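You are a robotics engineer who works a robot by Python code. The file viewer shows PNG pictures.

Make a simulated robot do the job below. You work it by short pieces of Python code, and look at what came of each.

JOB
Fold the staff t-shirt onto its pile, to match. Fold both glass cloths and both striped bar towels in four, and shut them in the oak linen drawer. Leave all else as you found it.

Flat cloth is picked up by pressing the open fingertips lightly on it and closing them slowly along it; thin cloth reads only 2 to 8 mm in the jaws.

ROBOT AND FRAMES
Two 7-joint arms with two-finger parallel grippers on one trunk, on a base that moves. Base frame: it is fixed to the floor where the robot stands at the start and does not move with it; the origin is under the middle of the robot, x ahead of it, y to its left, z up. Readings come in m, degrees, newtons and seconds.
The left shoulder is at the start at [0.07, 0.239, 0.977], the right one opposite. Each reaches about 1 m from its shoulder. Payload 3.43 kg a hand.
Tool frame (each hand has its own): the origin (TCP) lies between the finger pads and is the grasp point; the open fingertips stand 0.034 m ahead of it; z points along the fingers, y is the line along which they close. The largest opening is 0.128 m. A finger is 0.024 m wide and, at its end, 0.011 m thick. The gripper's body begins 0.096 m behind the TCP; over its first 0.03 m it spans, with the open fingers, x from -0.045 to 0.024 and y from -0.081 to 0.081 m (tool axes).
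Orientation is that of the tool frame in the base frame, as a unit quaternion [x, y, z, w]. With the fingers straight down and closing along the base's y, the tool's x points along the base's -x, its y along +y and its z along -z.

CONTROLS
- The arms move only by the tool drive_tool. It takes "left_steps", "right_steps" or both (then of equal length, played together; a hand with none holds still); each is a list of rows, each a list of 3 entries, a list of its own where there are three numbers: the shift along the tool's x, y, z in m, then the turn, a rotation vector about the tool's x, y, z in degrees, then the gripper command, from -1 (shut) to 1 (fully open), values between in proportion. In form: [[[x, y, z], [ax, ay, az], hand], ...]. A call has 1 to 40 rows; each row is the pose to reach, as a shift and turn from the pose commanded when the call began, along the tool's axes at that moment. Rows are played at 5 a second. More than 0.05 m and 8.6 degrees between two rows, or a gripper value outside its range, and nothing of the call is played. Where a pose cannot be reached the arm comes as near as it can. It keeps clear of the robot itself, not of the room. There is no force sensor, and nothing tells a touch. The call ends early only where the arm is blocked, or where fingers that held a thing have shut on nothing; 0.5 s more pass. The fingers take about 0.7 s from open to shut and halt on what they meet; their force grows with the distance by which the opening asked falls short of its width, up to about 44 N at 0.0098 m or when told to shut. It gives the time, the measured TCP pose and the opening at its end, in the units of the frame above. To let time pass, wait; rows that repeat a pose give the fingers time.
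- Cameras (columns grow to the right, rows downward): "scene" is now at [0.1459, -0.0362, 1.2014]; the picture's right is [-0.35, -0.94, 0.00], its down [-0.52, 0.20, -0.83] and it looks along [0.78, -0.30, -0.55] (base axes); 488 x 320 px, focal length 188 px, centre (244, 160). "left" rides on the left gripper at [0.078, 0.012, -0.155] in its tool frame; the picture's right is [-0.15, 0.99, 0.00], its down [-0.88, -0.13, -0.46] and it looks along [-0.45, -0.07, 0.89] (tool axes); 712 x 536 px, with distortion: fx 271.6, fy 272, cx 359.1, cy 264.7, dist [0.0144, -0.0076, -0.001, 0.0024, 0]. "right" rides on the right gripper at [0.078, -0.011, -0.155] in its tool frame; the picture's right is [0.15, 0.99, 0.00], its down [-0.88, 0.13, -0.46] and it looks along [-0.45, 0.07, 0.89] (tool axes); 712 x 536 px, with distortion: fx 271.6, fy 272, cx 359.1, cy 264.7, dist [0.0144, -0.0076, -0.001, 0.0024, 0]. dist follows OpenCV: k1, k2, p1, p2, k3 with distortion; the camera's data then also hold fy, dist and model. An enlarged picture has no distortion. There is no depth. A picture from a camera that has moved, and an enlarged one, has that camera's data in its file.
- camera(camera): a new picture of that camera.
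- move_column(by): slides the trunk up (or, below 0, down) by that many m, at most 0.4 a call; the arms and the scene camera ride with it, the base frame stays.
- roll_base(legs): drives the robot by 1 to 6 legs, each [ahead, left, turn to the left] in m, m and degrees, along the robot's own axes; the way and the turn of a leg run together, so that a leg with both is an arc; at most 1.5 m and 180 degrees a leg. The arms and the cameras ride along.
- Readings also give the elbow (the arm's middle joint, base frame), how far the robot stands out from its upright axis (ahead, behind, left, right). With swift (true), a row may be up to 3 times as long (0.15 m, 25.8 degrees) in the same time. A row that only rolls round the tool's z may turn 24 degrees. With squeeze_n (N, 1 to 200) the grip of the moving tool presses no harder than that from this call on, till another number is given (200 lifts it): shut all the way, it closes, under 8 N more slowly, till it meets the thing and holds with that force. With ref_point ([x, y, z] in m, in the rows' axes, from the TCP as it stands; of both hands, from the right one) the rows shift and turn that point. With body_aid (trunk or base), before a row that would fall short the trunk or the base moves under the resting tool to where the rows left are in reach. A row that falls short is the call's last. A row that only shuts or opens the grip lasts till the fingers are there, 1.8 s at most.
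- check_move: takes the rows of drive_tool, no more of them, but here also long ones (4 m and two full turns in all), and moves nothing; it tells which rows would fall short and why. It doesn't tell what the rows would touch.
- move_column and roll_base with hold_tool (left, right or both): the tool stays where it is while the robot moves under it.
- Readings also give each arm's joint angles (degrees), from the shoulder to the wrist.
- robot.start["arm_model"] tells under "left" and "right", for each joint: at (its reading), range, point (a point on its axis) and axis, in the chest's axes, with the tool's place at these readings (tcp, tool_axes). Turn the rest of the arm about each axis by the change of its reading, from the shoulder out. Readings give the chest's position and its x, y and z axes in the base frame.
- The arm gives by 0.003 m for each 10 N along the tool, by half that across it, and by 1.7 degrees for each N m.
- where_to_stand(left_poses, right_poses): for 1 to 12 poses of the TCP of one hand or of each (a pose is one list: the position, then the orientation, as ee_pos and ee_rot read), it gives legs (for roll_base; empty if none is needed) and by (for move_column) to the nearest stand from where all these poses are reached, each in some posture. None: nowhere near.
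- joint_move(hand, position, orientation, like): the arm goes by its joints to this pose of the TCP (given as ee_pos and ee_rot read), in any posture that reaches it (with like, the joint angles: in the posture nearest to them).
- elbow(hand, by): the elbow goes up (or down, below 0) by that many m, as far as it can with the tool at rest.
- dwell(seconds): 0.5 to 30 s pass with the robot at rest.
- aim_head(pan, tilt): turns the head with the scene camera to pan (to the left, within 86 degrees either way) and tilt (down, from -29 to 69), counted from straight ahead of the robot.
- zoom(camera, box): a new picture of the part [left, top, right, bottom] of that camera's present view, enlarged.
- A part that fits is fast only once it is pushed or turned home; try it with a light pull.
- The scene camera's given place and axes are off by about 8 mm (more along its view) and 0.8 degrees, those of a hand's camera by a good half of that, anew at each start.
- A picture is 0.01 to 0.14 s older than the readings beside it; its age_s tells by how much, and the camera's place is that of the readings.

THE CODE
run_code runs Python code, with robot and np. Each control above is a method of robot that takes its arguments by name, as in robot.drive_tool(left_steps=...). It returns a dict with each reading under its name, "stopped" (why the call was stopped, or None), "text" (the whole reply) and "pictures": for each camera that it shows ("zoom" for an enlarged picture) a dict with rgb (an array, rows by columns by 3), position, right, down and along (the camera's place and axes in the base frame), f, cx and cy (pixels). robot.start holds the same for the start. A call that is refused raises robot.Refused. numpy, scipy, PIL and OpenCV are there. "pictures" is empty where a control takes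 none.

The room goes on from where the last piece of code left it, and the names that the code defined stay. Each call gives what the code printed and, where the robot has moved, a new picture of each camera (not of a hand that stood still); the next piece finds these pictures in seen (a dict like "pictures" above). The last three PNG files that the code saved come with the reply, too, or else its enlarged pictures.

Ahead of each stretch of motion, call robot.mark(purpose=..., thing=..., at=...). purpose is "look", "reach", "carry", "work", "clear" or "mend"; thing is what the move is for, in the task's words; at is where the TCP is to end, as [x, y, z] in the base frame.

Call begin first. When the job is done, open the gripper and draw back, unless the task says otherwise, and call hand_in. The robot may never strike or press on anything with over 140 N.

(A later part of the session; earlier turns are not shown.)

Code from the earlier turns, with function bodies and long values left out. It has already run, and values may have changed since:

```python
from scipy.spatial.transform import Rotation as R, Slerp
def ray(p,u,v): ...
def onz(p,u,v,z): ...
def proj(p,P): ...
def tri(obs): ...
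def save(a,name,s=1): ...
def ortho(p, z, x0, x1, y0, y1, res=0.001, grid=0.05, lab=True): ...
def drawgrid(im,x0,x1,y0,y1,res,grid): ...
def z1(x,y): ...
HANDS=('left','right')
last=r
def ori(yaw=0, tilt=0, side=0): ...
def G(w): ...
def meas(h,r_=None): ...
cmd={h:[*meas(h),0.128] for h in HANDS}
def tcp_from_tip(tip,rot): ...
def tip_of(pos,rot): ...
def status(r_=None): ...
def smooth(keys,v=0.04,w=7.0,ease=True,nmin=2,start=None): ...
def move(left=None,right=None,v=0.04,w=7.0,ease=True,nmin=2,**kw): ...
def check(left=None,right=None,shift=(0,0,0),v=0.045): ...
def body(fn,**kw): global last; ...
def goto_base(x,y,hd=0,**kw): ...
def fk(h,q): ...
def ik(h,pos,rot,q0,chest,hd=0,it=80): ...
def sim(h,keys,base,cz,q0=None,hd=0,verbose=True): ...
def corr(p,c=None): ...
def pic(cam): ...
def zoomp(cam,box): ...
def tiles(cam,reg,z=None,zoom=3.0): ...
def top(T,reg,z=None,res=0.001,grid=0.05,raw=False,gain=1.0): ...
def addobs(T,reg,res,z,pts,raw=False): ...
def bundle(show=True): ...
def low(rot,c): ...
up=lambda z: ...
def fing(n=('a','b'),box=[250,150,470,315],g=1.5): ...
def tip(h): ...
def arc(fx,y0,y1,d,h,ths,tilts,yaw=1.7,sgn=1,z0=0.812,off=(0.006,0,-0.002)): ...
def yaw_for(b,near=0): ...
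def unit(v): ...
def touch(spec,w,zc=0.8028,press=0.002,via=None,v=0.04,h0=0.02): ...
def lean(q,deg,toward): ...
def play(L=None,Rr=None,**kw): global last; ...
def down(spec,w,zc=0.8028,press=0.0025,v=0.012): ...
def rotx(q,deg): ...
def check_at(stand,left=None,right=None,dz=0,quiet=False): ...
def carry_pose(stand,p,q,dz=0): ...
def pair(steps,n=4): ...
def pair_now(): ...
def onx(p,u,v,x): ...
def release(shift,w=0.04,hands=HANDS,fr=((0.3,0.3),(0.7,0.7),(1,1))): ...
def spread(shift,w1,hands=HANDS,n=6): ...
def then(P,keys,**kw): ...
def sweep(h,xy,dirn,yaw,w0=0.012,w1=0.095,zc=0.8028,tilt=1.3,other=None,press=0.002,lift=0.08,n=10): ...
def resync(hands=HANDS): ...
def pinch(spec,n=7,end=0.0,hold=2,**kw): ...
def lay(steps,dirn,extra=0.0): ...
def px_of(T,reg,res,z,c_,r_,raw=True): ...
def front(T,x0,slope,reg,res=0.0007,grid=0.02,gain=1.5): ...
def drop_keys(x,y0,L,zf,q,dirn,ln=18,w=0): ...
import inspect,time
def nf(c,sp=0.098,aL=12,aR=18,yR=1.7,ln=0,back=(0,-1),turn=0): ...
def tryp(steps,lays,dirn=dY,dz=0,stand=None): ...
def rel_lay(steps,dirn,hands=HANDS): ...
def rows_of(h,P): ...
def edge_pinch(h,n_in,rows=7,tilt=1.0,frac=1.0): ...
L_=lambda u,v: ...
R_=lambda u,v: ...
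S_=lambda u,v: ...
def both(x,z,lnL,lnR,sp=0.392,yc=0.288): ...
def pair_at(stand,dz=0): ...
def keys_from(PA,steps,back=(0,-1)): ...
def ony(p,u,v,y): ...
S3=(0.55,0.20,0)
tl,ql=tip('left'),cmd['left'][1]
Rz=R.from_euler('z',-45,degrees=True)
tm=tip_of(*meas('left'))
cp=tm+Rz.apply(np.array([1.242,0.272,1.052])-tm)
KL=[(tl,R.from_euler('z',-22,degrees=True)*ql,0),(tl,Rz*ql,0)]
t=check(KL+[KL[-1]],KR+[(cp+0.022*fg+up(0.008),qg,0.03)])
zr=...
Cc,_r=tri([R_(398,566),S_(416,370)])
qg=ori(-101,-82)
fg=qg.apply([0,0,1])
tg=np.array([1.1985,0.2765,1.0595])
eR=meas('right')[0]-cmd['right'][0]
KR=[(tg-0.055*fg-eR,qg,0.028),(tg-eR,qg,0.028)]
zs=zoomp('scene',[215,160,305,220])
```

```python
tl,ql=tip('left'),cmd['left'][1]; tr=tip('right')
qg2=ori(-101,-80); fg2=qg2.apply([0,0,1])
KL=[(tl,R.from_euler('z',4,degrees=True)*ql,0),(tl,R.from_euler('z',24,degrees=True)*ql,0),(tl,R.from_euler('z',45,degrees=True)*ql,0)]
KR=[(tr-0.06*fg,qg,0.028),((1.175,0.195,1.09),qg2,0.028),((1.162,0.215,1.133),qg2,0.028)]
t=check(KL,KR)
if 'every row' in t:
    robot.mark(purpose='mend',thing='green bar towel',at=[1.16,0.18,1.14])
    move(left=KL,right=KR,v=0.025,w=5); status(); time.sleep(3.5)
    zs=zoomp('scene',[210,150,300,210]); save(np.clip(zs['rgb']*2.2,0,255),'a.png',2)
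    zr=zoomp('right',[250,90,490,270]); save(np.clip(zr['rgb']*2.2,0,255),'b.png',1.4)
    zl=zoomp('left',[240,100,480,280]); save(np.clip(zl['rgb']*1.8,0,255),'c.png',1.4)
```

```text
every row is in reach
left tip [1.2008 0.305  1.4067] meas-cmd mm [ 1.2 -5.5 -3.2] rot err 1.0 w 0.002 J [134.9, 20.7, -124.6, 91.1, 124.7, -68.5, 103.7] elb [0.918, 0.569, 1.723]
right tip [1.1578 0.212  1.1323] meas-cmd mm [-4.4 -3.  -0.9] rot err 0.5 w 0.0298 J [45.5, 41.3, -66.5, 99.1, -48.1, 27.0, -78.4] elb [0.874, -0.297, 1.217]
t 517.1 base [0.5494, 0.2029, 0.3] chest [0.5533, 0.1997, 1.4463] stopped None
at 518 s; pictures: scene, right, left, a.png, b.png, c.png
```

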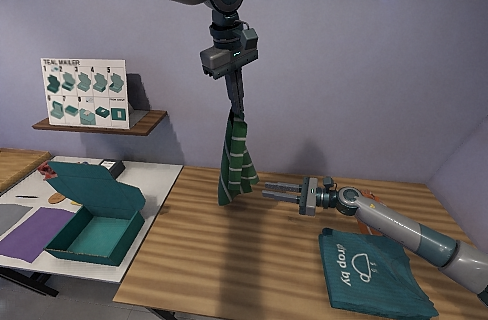

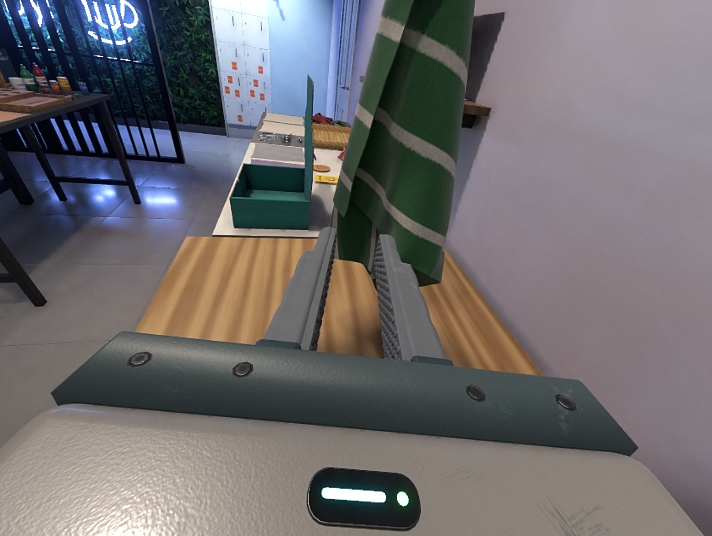

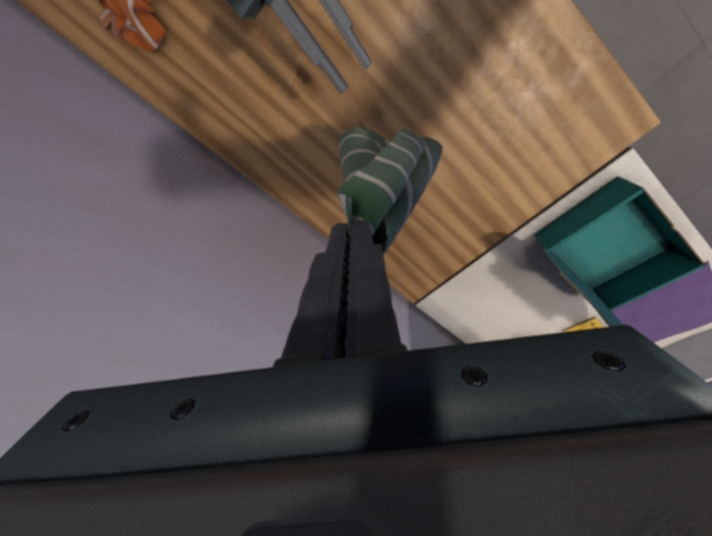

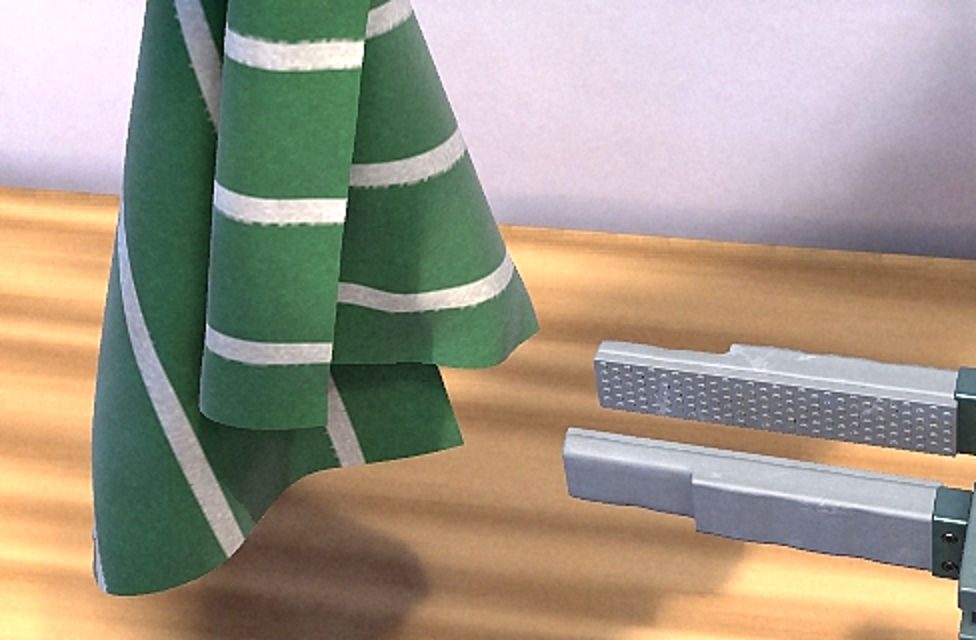

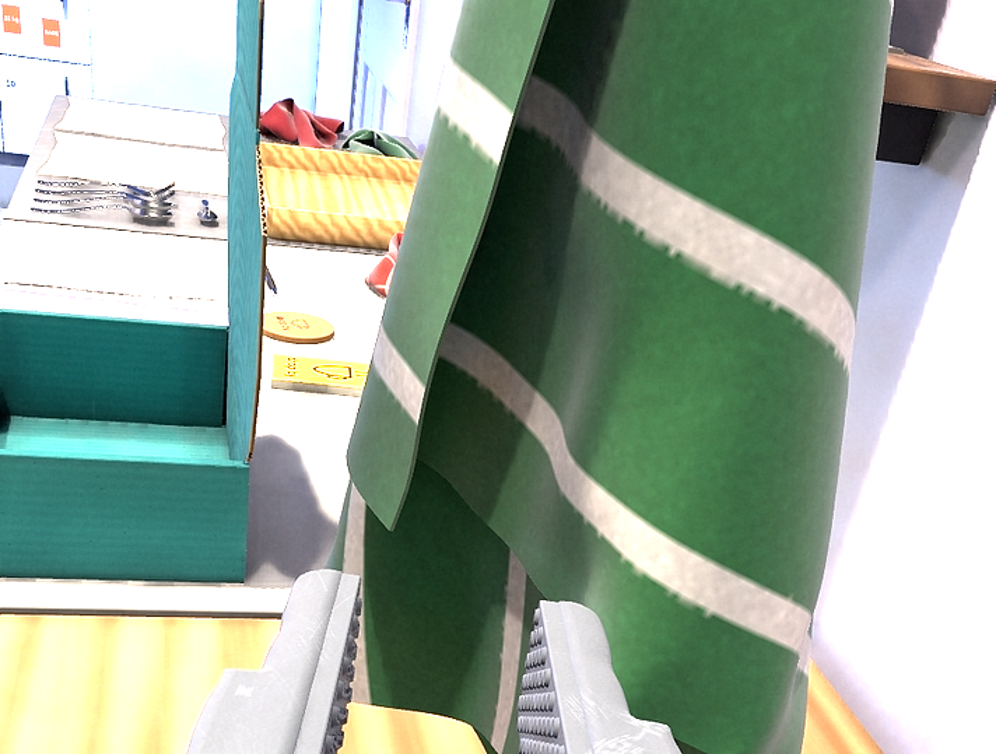

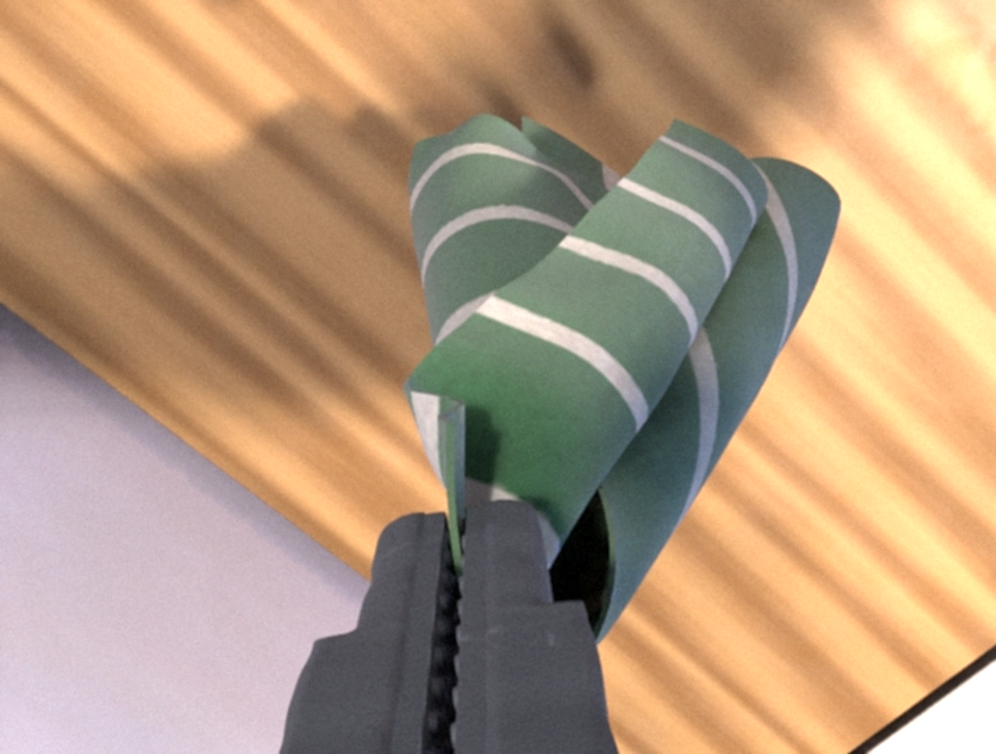

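```python
cr,cs,cl=corr(zr),corr(zs),corr(zl)
Cc,_r=tri([R_(391,529),S_(327,427),L_(673,121)]); print('corner',Cc,_r)
E5,_r=tri([R_(421,412),S_(331,353),L_(660,140)]); print('s5',E5,_r)
B_,_r=tri([R_(349,462),S_(240,428)]); print('long edge',B_,_r)
print('behind',tri([R_(545,425),S_(410,304)]))
```

```text
corner [1.1612 0.3021 1.1094] [1.5277538836397857, 1.1723440014268762, 1.2578662378900074]
s5 [1.1651 0.3007 1.1422] [1.281199268529924, 0.4857245870639799, 0.5198005764842116]
long edge [1.1526 0.3317 1.1136] [1.5251645830407665, 0.8330982514225445]
behind (array([1.1869, 0.2763, 1.1498]), [4.492995097599231, 1.9550465329239846])
at 518 s; pictures: none, as the robot has not moved
```

```python
qg=ori(-90,-84); fg=qg.apply([0,0,1]); tg=np.array([1.1575,0.3235,1.1255]); eR=meas('right')[0]-cmd['right'][0]
KR=[(tg-0.05*fg-eR,qg,0.026),(tg-eR,qg,0.026)]
t=check(right=KR)
if 'every row' in t:
    robot.mark(purpose='mend',thing='green bar towel',at=[float(x) for x in tcp_from_tip(tg,qg)])
    move(right=KR,v=0.018,w=5)
    zs=zoomp('scene',[210,150,300,210]); save(np.clip(zs['rgb']*2.2,0,255),'a.png',2); fing(n=(None,'b'),g=2.0); status()
```

```text
every row is in reach
left tip [1.201  0.3057 1.4067] meas-cmd mm [ 1.3 -4.7 -3.2] rot err 0.9 w 0.002 J [134.9, 20.8, -124.6, 91.2, 124.7, -68.5, 103.8] elb [0.918, 0.57, 1.723]
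right tip [1.158  0.325  1.1261] meas-cmd mm [-4.  -1.5 -0.3] rot err 0.3 w 0.0267 J [46.9, 25.0, -65.2, 84.4, -46.7, 38.5, -84.6] elb [0.922, -0.191, 1.183]
t 520.6 base [0.5494, 0.2029, 0.3] chest [0.5537, 0.2005, 1.4463] stopped None
at 521 s; pictures: scene, right, a.png, b.png
```

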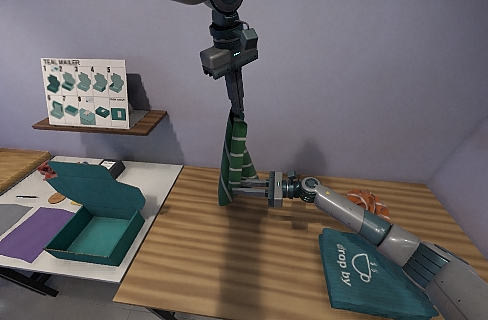

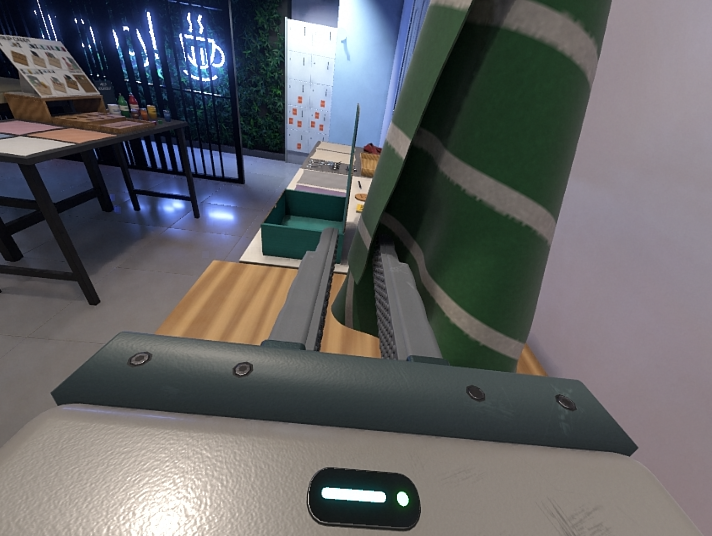

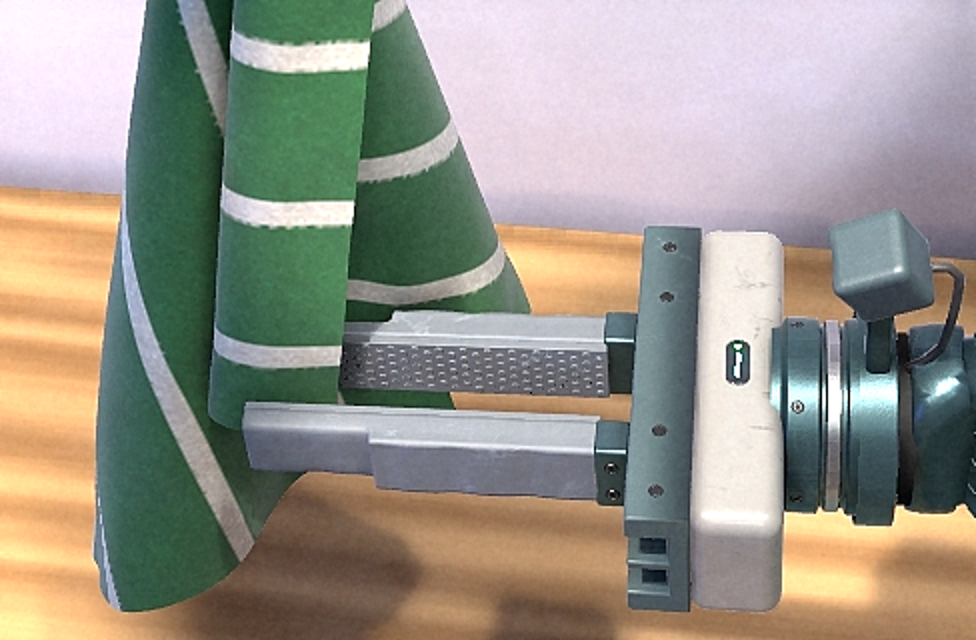

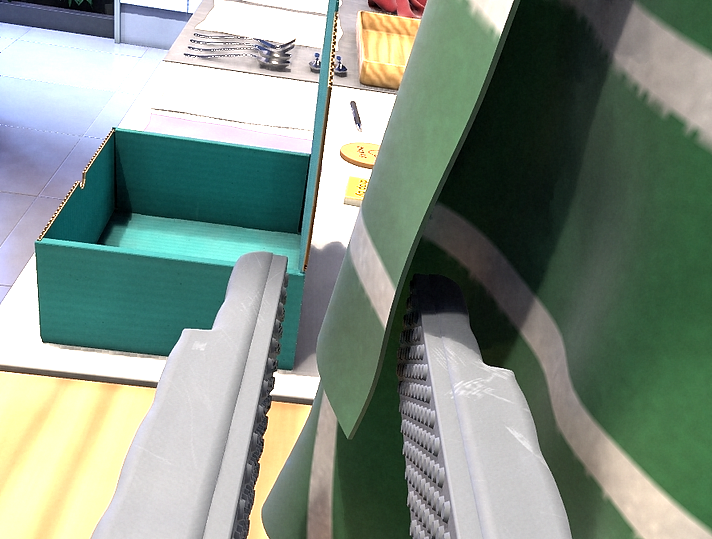

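```python
t0=tip('right')
P=[(tcp_from_tip(t0+np.array([0.0012,0,0])*(i+1),qg),qg,0.026*(3-i)/4) for i in range(4)]
P.append((P[-1][0]+up(0.0012),qg,0))
play(None,P); print(last['right_gripper_width'], np.linalg.norm(tip_of(*meas('left'))-tip_of(*meas('right'))))
def both2(x,z,lnL,lnR,sp=0.276,yc=0.285,tL=-48,yaw=0):
    return ((x,yc+sp/2,z),lean(ori(90+yaw,tL),lnL,(1,0)),0),((x+0.004,yc-sp/2,z),lean(ori(-90+yaw),lnR,(1,0)),0)
KL=[((1.19,0.335,1.40),lean(ori(60,-12),13,(1,0)),0),((1.17,0.385,1.36),lean(ori(75,-28),8,(1,0)),0),((1.10,0.42,1.30),lean(ori(86,-42),0,(1,0)),0),both2(0.99,1.262,-6,-8)[0]]
KR=[((1.16,0.26,1.145),ori(-92,-74),0),((1.15,0.18,1.20),ori(-94,-52),0),((1.10,0.15,1.26),ori(-92,-22),0),both2(0.99,1.262,-6,-8)[1]]
print([round(float(np.linalg.norm(np.array(a[0])-b[0])),3) for a,b in zip(KL,KR)])
t=check(KL,KR)
o=smooth({'left':KL,'right':KR},0.03,6.5)
print(max(np.linalg.norm(tip_of(*a[:2])-tip_of(*b[:2])) for a,b in zip(o['left'],o['right'])))
for h in HANDS: s_=sim(h,[(tip_of(p,q),q) for p,q,w in o[h]][::2],S3[:2],1.447)
```

```text
0.002 0.28296554721533773
[0.267, 0.261, 0.273, 0.276]
every row is in reach
0.2819055665901288
left [1.199 0.313 1.409] err 0.000 [ 133.   24. -122.   92.  122.  -70.  106.] elb [0.93 0.59 1.71]
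left [1.191 0.332 1.401] err 0.000 [ 130.   30. -119.   92.  124.  -72.  110.] elb [0.93 0.63 1.68]
left [1.182 0.358 1.385] err 0.000 [ 125.   37. -115.   93.  127.  -72.  112.] elb [0.92 0.67 1.64]
left [1.171 0.384 1.362] err 0.000 [ 120.   45. -112.   94.  130.  -71.  114.] elb [0.91 0.72 1.6 ]
left [1.151 0.402 1.337] err 0.000 [ 115.   52. -109.   97.  131.  -69.  116.] elb [0.89 0.75 1.56]
left [1.119 0.417 1.312] err 0.000 [ 110.   59. -107.  102.  133.  -66.  118.] elb [0.86 0.79 1.53]
left [1.081 0.421 1.291] err 0.000 [ 106.   65. -105.  109.  134.  -63.  120.] elb [0.83 0.81 1.5 ]
left [1.027 0.423 1.272] err 0.000 [ 104.   72. -105.  117.  133.  -59.  123.] elb [0.79 0.83 1.48]
left [0.99  0.423 1.262] err 0.000 [ 102.   76. -105.  123.  132.  -57.  125.] elb [0.75 0.85 1.47]
right [1.166 0.316 1.129] err 0.000 [ 48.  25. -66.  83. -47.  39. -83.] elb [ 0.93 -0.2   1.19]
right [1.161 0.266 1.143] err 0.000 [ 55.  33. -73.  92. -52.  35. -72.] elb [ 0.94 -0.25  1.24]
right [1.156 0.218 1.168] err 0.000 [ 67.  40. -82. 100. -60.  35. -56.] elb [ 0.94 -0.3   1.32]
right [1.151 0.182 1.198] err 0.000 [ 80.  44. -90. 105. -68.  39. -40.] elb [ 0.95 -0.31  1.39]
right [1.138 0.164 1.228] err 0.000 [ 91.  42. -94. 108. -72.  49. -28.] elb [ 0.96 -0.31  1.45]
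right [1.115 0.153 1.255] err 0.000 [100.  39. -97. 111. -74.  59. -19.] elb [ 0.97 -0.28  1.51]
right [1.083 0.149 1.261] err 0.000 [105.  33. -99. 113. -73.  69. -12.] elb [ 0.99 -0.25  1.54]
right [1.032 0.147 1.262] err 0.000 [ 108.   28. -100.  115.  -69.   76.   -6.] elb [ 1.   -0.21  1.57]
right [0.994 0.147 1.262] err 0.000 [ 110.   24. -101.  118.  -66.   79.   -1.] elb [ 1.   -0.19  1.58]
at 523 s; pictures: scene, right
```

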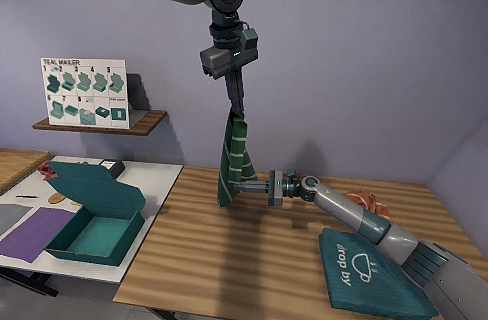

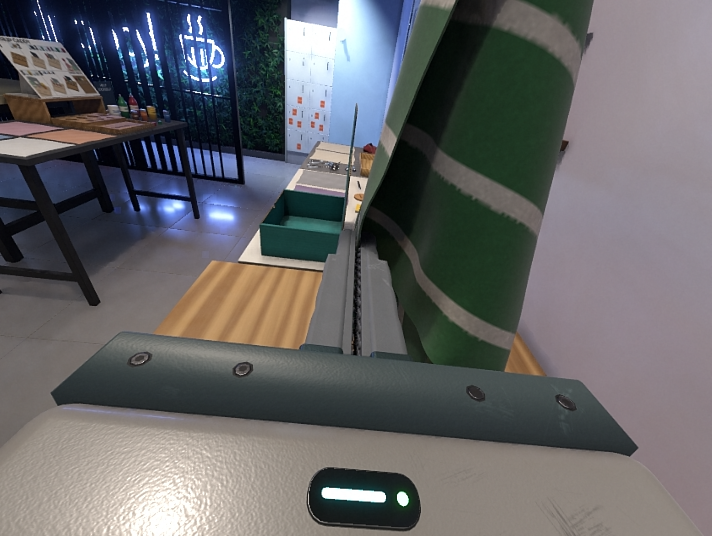

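```python
robot.mark(purpose='work',thing='green bar towel',at=[0.99,0.448,1.285])
play(o['left'],o['right']); status(); print(pair_now()); time.sleep(3.5)
zs=zoomp('scene',[130,110,370,300]); save(np.clip(zs['rgb']*1.8,0,255),'c.png',2); fing(box=[200,100,520,330],g=1.8)
```

```text
left tip [0.9892 0.4186 1.2622] meas-cmd mm [-0.5 -4.7  0.5] rot err 0.9 w 0.002 J [112.6, 73.0, -117.3, 123.5, 134.8, -53.9, 124.0] elb [0.759, 0.843, 1.493]
right tip [0.9887 0.1452 1.2601] meas-cmd mm [-5.5 -1.8 -1.9] rot err 0.4 w 0.002 J [112.1, 25.0, -102.8, 119.9, -66.3, 77.5, -0.1] elb [0.995, -0.188, 1.593]
t 527.7 base [0.5494, 0.2029, 0.3] chest [0.5526, 0.202, 1.4476] stopped None
(array([0.989 , 0.2819, 1.2612]), np.float64(89.88490225497004), np.float64(0.2733892373928561))
at 530 s; pictures: scene, right, left, c.png, a.png, b.png
```

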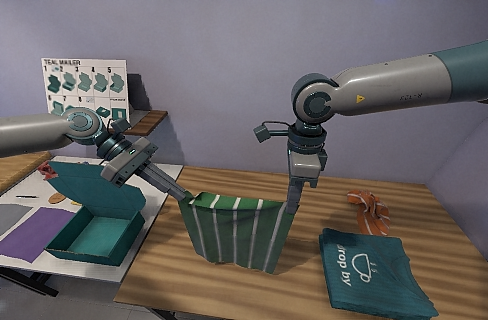

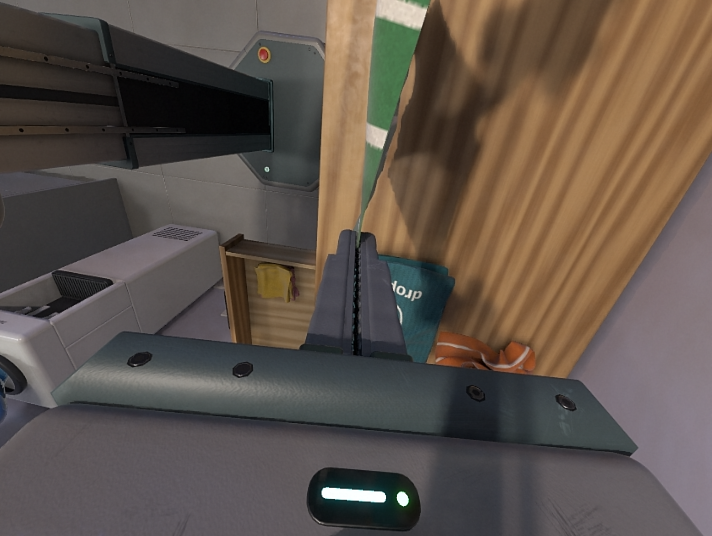

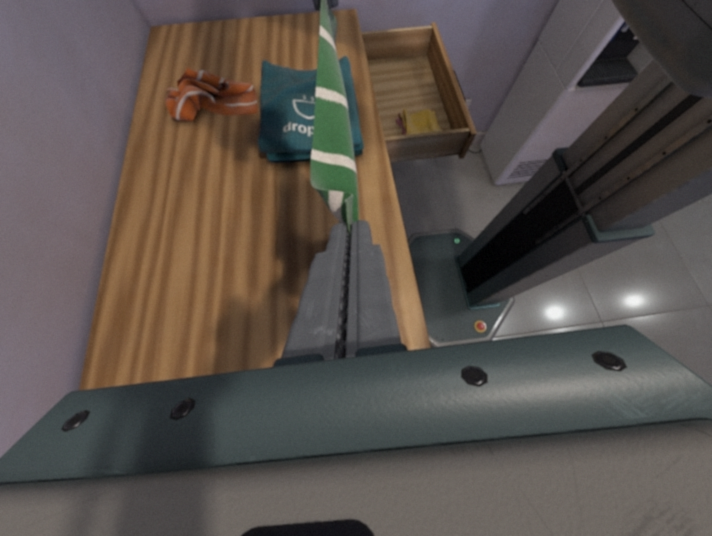

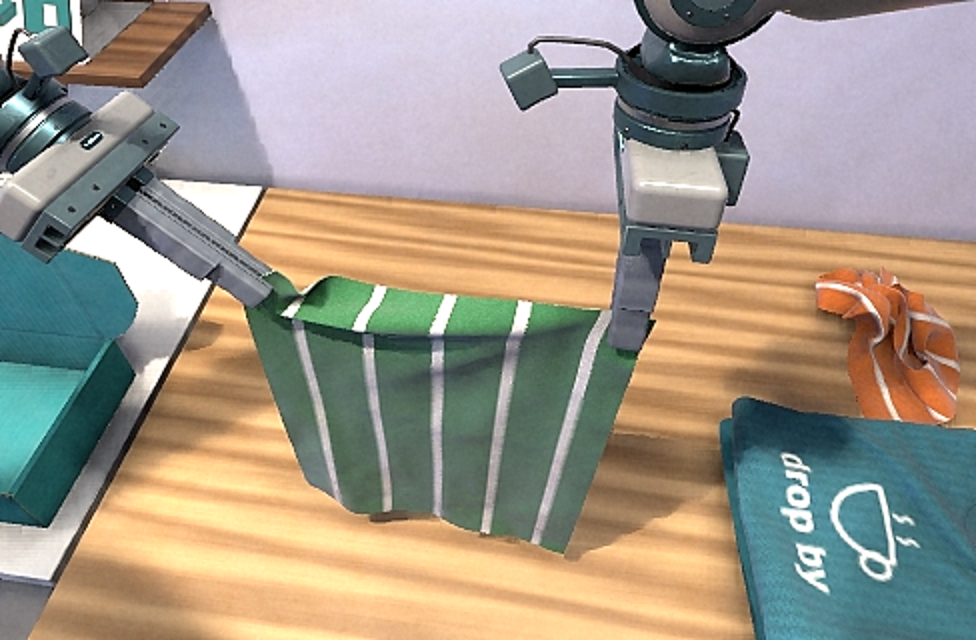

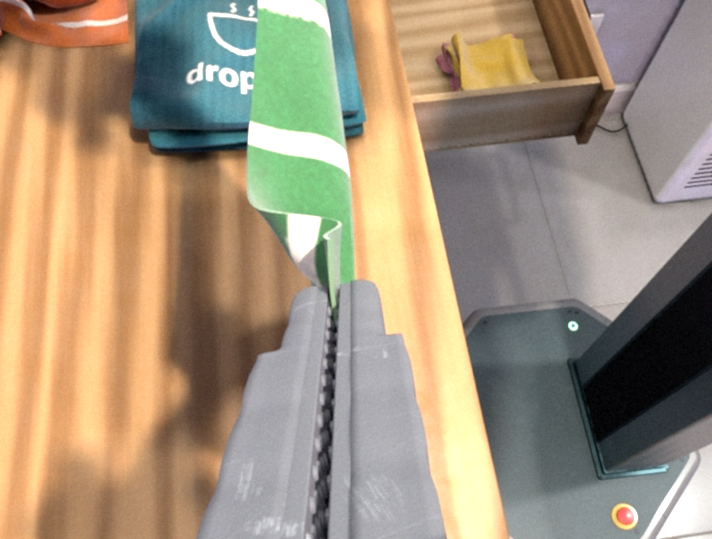

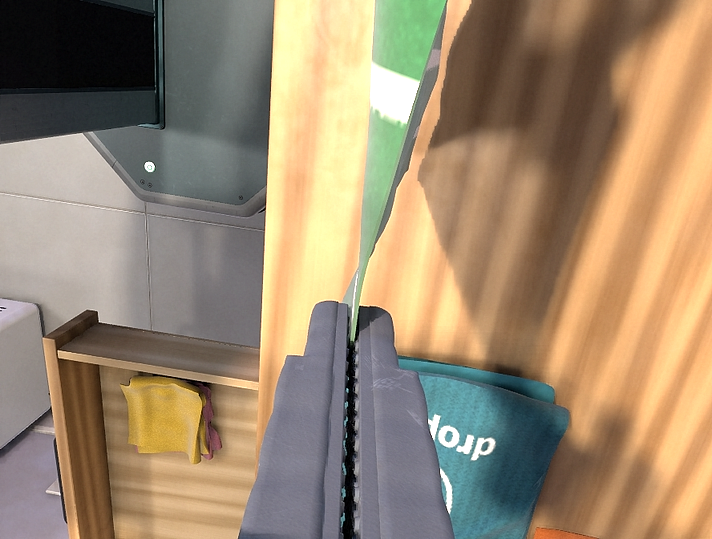

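```python
ks=[both2(0.965,1.222,-8,-10,sp=0.279),both2(0.995,1.185,-10,-12,sp=0.279),both2(1.05,1.148,-10,-12,sp=0.279),both2(1.215,0.995,-2,-2,sp=0.279)]
ks2=[both2(1.10,0.90,14,18,sp=0.279,tL=-45),both2(1.0,0.826,24,32,sp=0.279,tL=-42)]
t=check([k[0] for k in ks+ks2],[k[1] for k in ks+ks2])
if 'every row' in t:
    robot.mark(purpose='work',thing='green bar towel',at=[1.215,0.45,1.02])
    move(left=[k[0] for k in ks],right=[k[1] for k in ks],v=0.022,w=6)
    body(robot.aim_head,pan=8,tilt=52)
    status(); print(pair_now())
    regG=(0.90,1.30,0.04,0.54)
    T=tiles('scene',regG,z=0.802,zoom=4); save(top(T,regG,z=0.802,res=0.0006,grid=0.02,gain=1.5),'a.png')
```

```text
every row is in reach
left tip [1.2119 0.4232 0.9931] meas-cmd mm [-3.6 -1.2 -1.2] rot err 0.8 w 0.002 J [71.1, 43.4, -100.3, 65.8, 141.3, -56.5, 86.0] elb [0.927, 0.714, 1.333]
right tip [1.2149 0.1442 0.9944] meas-cmd mm [-4.7 -1.4 -0.4] rot err 0.2 w 0.002 J [86.1, 14.1, -113.2, 74.7, -85.7, 66.4, -29.4] elb [1.041, -0.111, 1.405]
t 535.8 base [0.5494, 0.2029, 0.3] chest [0.5545, 0.2021, 1.446] stopped None
(array([1.2134, 0.2837, 0.9938]), np.float64(90.62575620021936), np.float64(0.2790624341119219))
at 536 s; pictures: scene, right, left, a.png
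```

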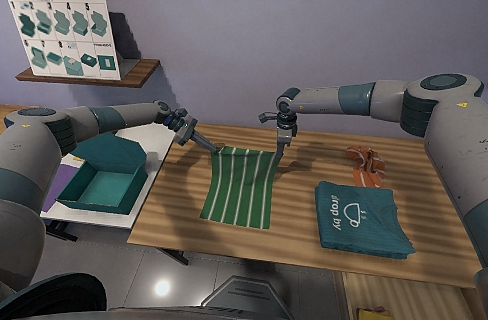

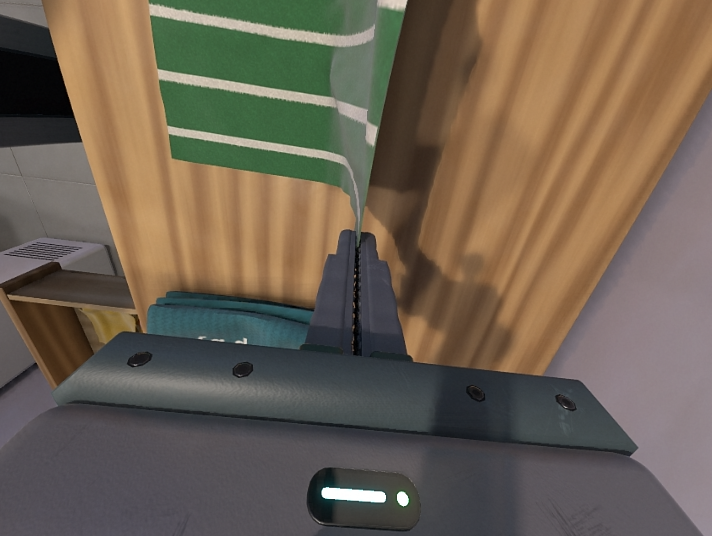

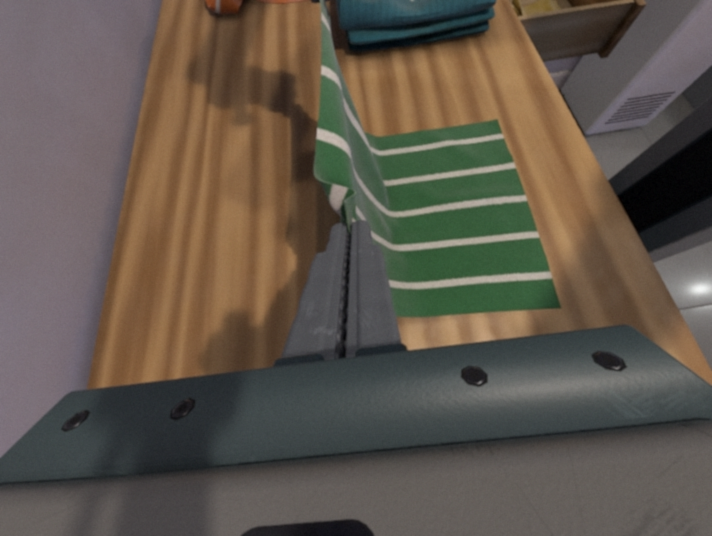

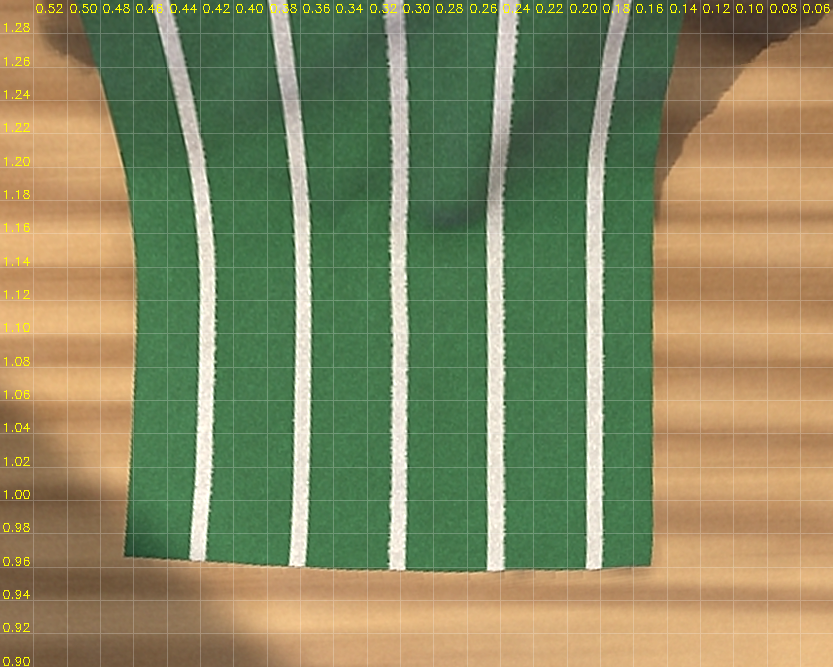

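```python
eL=(meas('left')[0]-cmd['left'][0])*[1,1,0]; eR=(meas('right')[0]-cmd['right'][0])*[1,1,0]
fL=np.array([1.002,0.447,0])-eL*0.5; fR=np.array([0.987,0.165,0])-eR*0.5; ux=np.array([1.0,0,0])
KL=[(fL+0.15*ux+up(0.945)-[0,0.006,0],lean(ori(90,-48),8,ux),0),(fL+0.07*ux+up(0.88),lean(ori(89,-46),22,ux),0),(fL+up(0.830),lean(ori(89,-44),30,ux),0)]
KR=[(fR+0.16*ux+up(0.945)-[0,0.006,0],lean(ori(-90),10,ux),0),(fR+0.075*ux+up(0.88),lean(ori(-91),26,ux),0),(fR+up(0.824),lean(ori(-91),36,ux),0)]
t=check(KL,KR)
if 'every row' in t:
    robot.mark(purpose='work',thing='green bar towel',at=[0.985,0.47,0.85])
    move(left=KL,right=KR,v=0.02,w=6)
    status(); print(pair_now())
    T=tiles('scene',regG,z=0.803,zoom=4); save(top(T,regG,z=0.803,res=0.0006,grid=0.02,gain=1.5),'c.png'); fing(box=[200,60,520,300])
```

```text
every row is in reach
left tip [0.9984 0.4483 0.8306] meas-cmd mm [-5.2  0.4  1. ] rot err 0.9 w 0.002 J [27.1, 61.0, -81.3, 97.1, 134.1, -10.8, 44.4] elb [0.725, 0.8, 1.239]
right tip [0.9858 0.1643 0.8226] meas-cmd mm [-3.6 -1.3 -1.4] rot err 0.2 w 0.002 J [66.7, 2.1, -143.7, 110.4, -163.9, 84.5, 56.6] elb [1.002, -0.032, 1.252]
t 539.7 base [0.5494, 0.2029, 0.3] chest [0.5518, 0.2026, 1.446] stopped None
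(array([0.9921, 0.3063, 0.8266]), np.float64(87.46071602023983), np.float64(0.284331035891972))
at 540 s; pictures: scene, right, left, c.png, a.png, b.png
```

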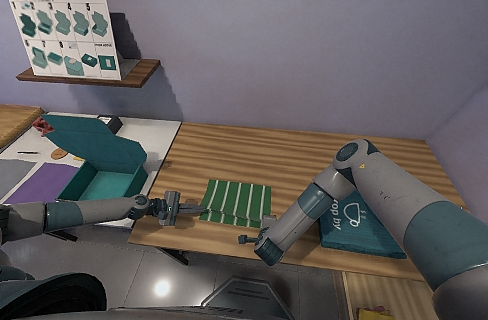

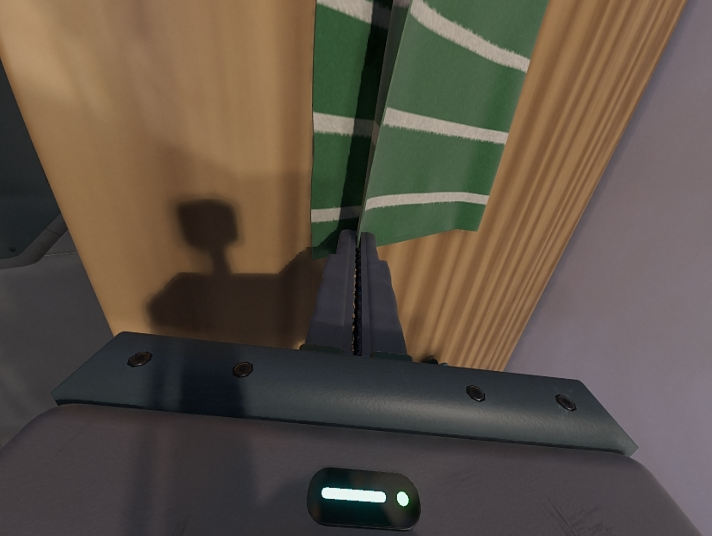

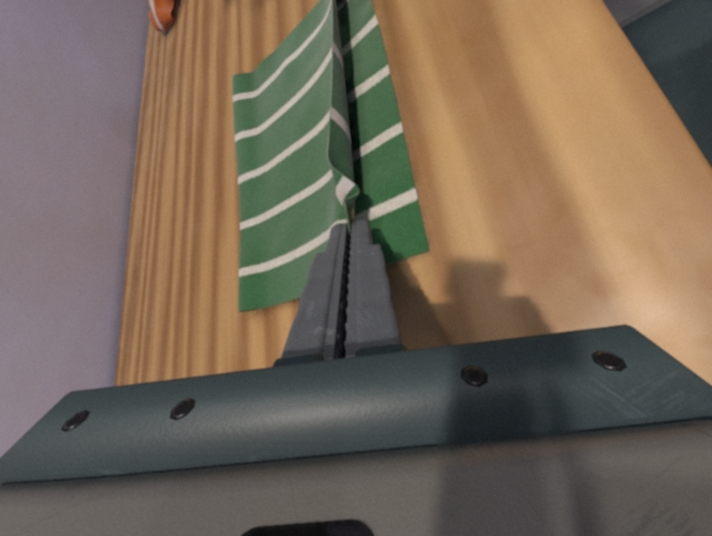

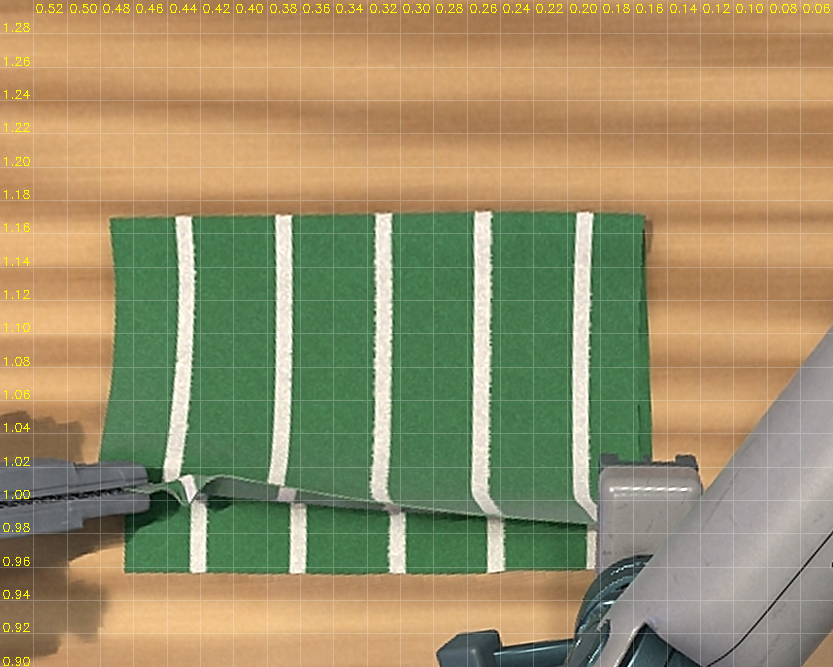

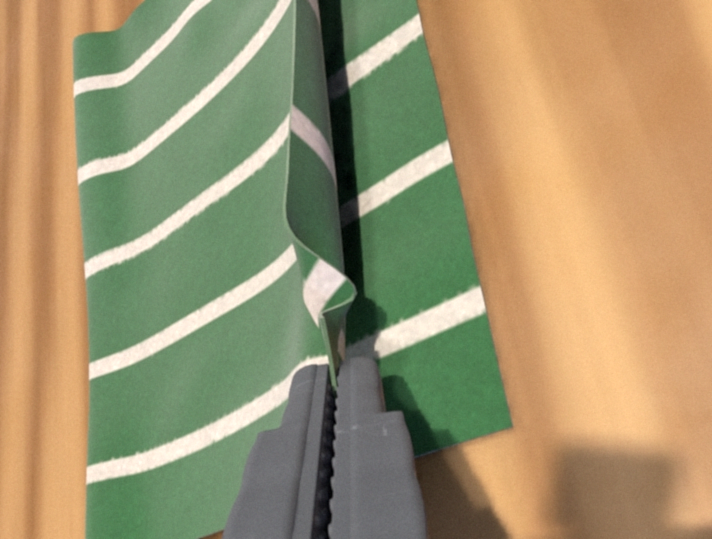

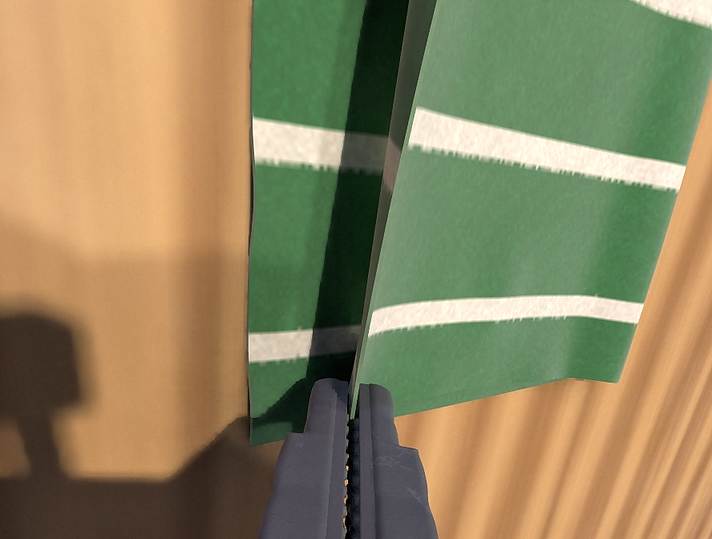

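```python
Kr=rel_lay([(0.003,-0.001,-1,0.008),(0.010,-0.003,-3,0.018),(0.021,-0.004,-6,0.022),(0.033,-0.003,-9,0.024),(0.042,0.003,-12,0.024)],-ux)
Ku={'left':[(Kr['left'][-1][0]+[0.02,0.02,0.075],lean(ori(80,-30),8,ux),0.04)],'right':[(Kr['right'][-1][0]+[0.02,-0.01,0.08],lean(ori(-100),10,ux),0.04)]}
t=check(Kr['left']+Ku['left'],Kr['right']+Ku['right'])
if 'every row' in t:
    robot.mark(purpose='clear',thing='green bar towel',at=[0.98,0.48,0.94])
    P={h:[(tcp_from_tip(p,q),q,w) for p,q,w in Kr[h]] for h in HANDS}
    P=then(P,Ku,v=0.03)
    play(P['left'],P['right']); status()
    T=tiles('scene',regG,z=0.803,zoom=4); save(top(T,regG,z=0.803,res=0.0006,grid=0.02,gain=1.5),'c.png')
```

```text
every row is in reach
left tip [0.9776 0.4685 0.909 ] meas-cmd mm [-3.8  0.4  1.3] rot err 1.2 w 0.0409 J [89.5, 54.5, -145.9, 112.2, 91.1, -14.0, 121.2] elb [0.877, 0.78, 1.417]
right tip [0.963  0.1545 0.9055] meas-cmd mm [-4.6 -1.2 -1.6] rot err 0.5 w 0.0409 J [76.1, 15.7, -125.3, 120.6, -134.3, 70.8, 41.2] elb [1.023, -0.125, 1.328]
t 542.5 base [0.5493, 0.2029, 0.3] chest [0.5529, 0.2021, 1.4464] stopped None
at 543 s; pictures: scene, right, left, c.png
```

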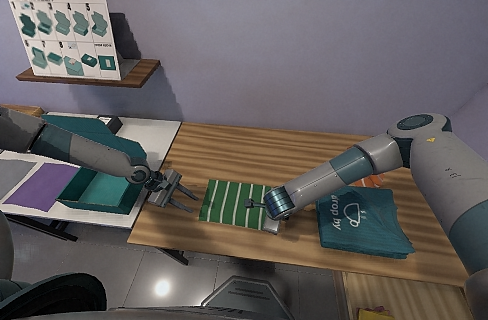

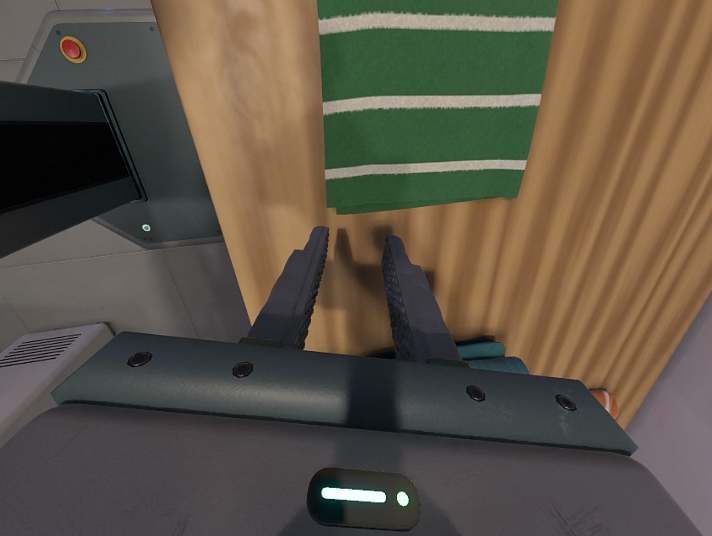

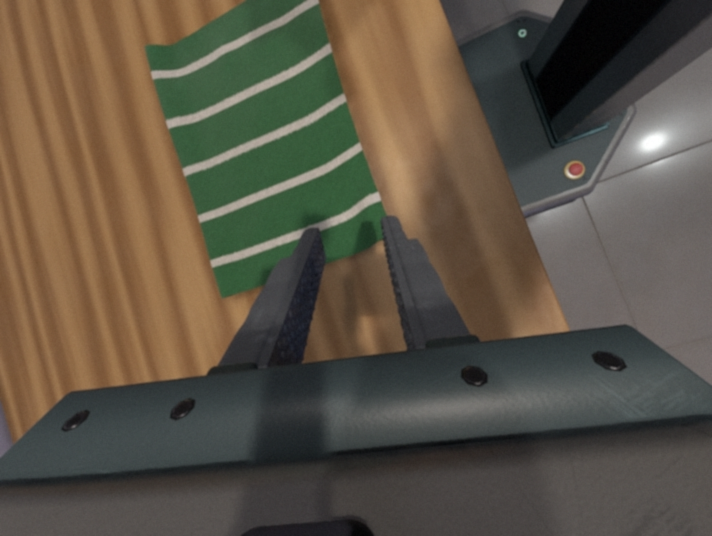

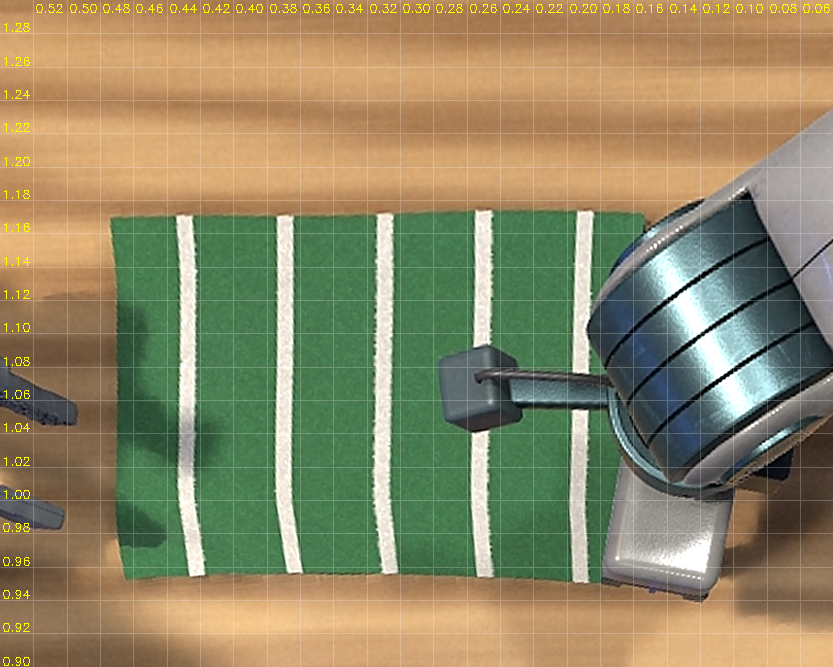

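```python
qN=lean(ori(0),43,ux); qF=lean(ori(0),4,-ux)
pN=low(qN,[0.962,0.3085,0.803]); pF=low(qF,[1.135,0.3085,0.803]); print(pN,pF)
KL=[((1.08,0.42,0.92),ori(45,-14),0.08),(pF+up(0.05),qF,0.105),(pF,qF,0.105)]
KR=[((0.96,0.22,0.90),lean(ori(-50),25,ux),0.08),(pN+up(0.05),qN,0.105),(pN,qN,0.105)]
t=check(KL,KR)
o=smooth({'left':KL,'right':KR},0.035,7)
for h in HANDS: s_=sim(h,[(tip_of(p,q),q) for p,q,w in o[h]][::3],S3[:2],1.447)
for st,dz in [((0.52,0.25,-15),0),((0.52,0.28,-10),-0.1),((0.55,0.2,0),-0.15),((0.50,0.30,-20),-0.1)]:
    print(st,dz,check_at(st,KL,KR,dz=dz,quiet=True)[:200])
```

```text
[0.9697 0.3085 0.8102] [1.1259 0.3085 0.8036]
every row is in reach
left [0.987 0.467 0.91 ] err 0.000 [  85.   58. -138.  111.   94.  -19.  114.] elb [0.87 0.79 1.4 ]
left [1.029 0.454 0.917] err 0.000 [  85.   51. -132.  105.   99.  -32.  105.] elb [0.91 0.75 1.4 ]
left [1.065 0.434 0.92 ] err 0.000 [  85.   43. -128.   98.  100.  -43.   98.] elb [0.95 0.71 1.4 ]
left [1.091 0.404 0.918] err 0.000 [  84.   35. -125.   93.   97.  -51.   90.] elb [0.98 0.66 1.39]
left [1.113 0.35  0.899] err 0.000 [  81.   26. -122.   88.   92.  -54.   81.] elb [1.01 0.6  1.37]
left [1.125 0.31  0.864] err 0.000 [  76.   20. -120.   82.   86.  -56.   69.] elb [1.02 0.55 1.33]
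left [1.126 0.308 0.804] err 0.000 [  69.   17. -119.   73.   82.  -54.   63.] elb [1.01 0.53 1.28]
right [0.967 0.158 0.907] err 0.000 [  75.   15. -124.  119. -133.   72.   37.] elb [ 1.02 -0.12  1.32]
right [0.962 0.179 0.906] err 0.000 [  74.    9. -126.  119. -138.   78.   27.] elb [ 1.03 -0.08  1.31]
right [0.96  0.205 0.902] err 0.000 [  73.    3. -128.  118. -143.   82.   14.] elb [ 1.03 -0.04  1.3 ]
right [0.961 0.235 0.898] err 0.000 [  72.   -3. -131.  115. -146.   86.    1.] elb [1.02 0.01 1.3 ]
right [0.965 0.278 0.887] err 0.000 [  69.  -11. -133.  108. -147.   91.  -16.] elb [1.   0.06 1.28]
right [0.969 0.307 0.867] err 0.000 [  64.  -16. -136.  101. -153.   93.  -33.] elb [0.98 0.09 1.25]
right [0.97  0.308 0.81 ] err 0.000 [  57.  -15. -140.   91. -159.   90.  -38.] elb [0.95 0.09 1.21]
(0.52, 0.25, -15) 0 every row is in reach
(0.52, 0.28, -10) -0.1 every row is in reach
(0.55, 0.2, 0) -0.15 every row is in reach
(0.5, 0.3, -20) -0.1 every row is in reach
at 543 s; pictures: scene
```

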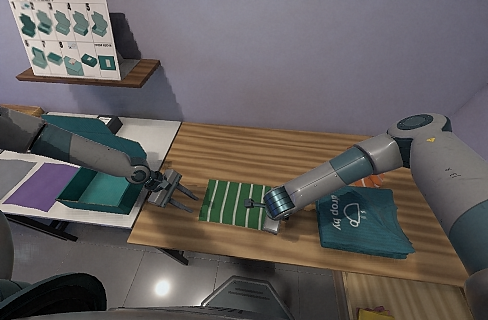

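```python
robot.mark(purpose='reach',thing='green bar towel',at=[float(x) for x in tcp_from_tip(pF,qF)])
KL2=[KL[0],(pF+up(0.035),qF,0.105)]; KR2=[KR[0],(pN+up(0.035),qN,0.105)]
move(left=KL2,right=KR2,v=0.035,w=7); status()
regN=(0.93,1.02,0.22,0.40)
TR=tiles('right',regN,z=0.803,zoom=4); save(top(TR,regN,z=0.803,res=0.0002,grid=0.01,gain=1.9),'a.png')
TL=tiles('left',regN,z=0.803,zoom=5); save(top(TL,regN,z=0.803,res=0.0002,grid=0.01,gain=1.9),'b.png')
```

```text
left tip [1.1205 0.3093 0.8361] meas-cmd mm [-4.8  0.5 -2.6] rot err 0.9 w 0.1054 J [76.5, 15.4, -125.6, 78.3, 87.9, -51.8, 66.0] elb [1.019, 0.531, 1.33]
right tip [0.966  0.3076 0.843 ] meas-cmd mm [-3.8 -0.9 -2.3] rot err 0.3 w 0.1039 J [60.9, -14.7, -138.2, 98.1, -157.4, 94.2, -36.6] elb [0.963, 0.094, 1.226]
t 546.7 base [0.5494, 0.2029, 0.3] chest [0.5532, 0.2021, 1.4459] stopped None
at 547 s; pictures: scene, right, left, a.png, b.png
```

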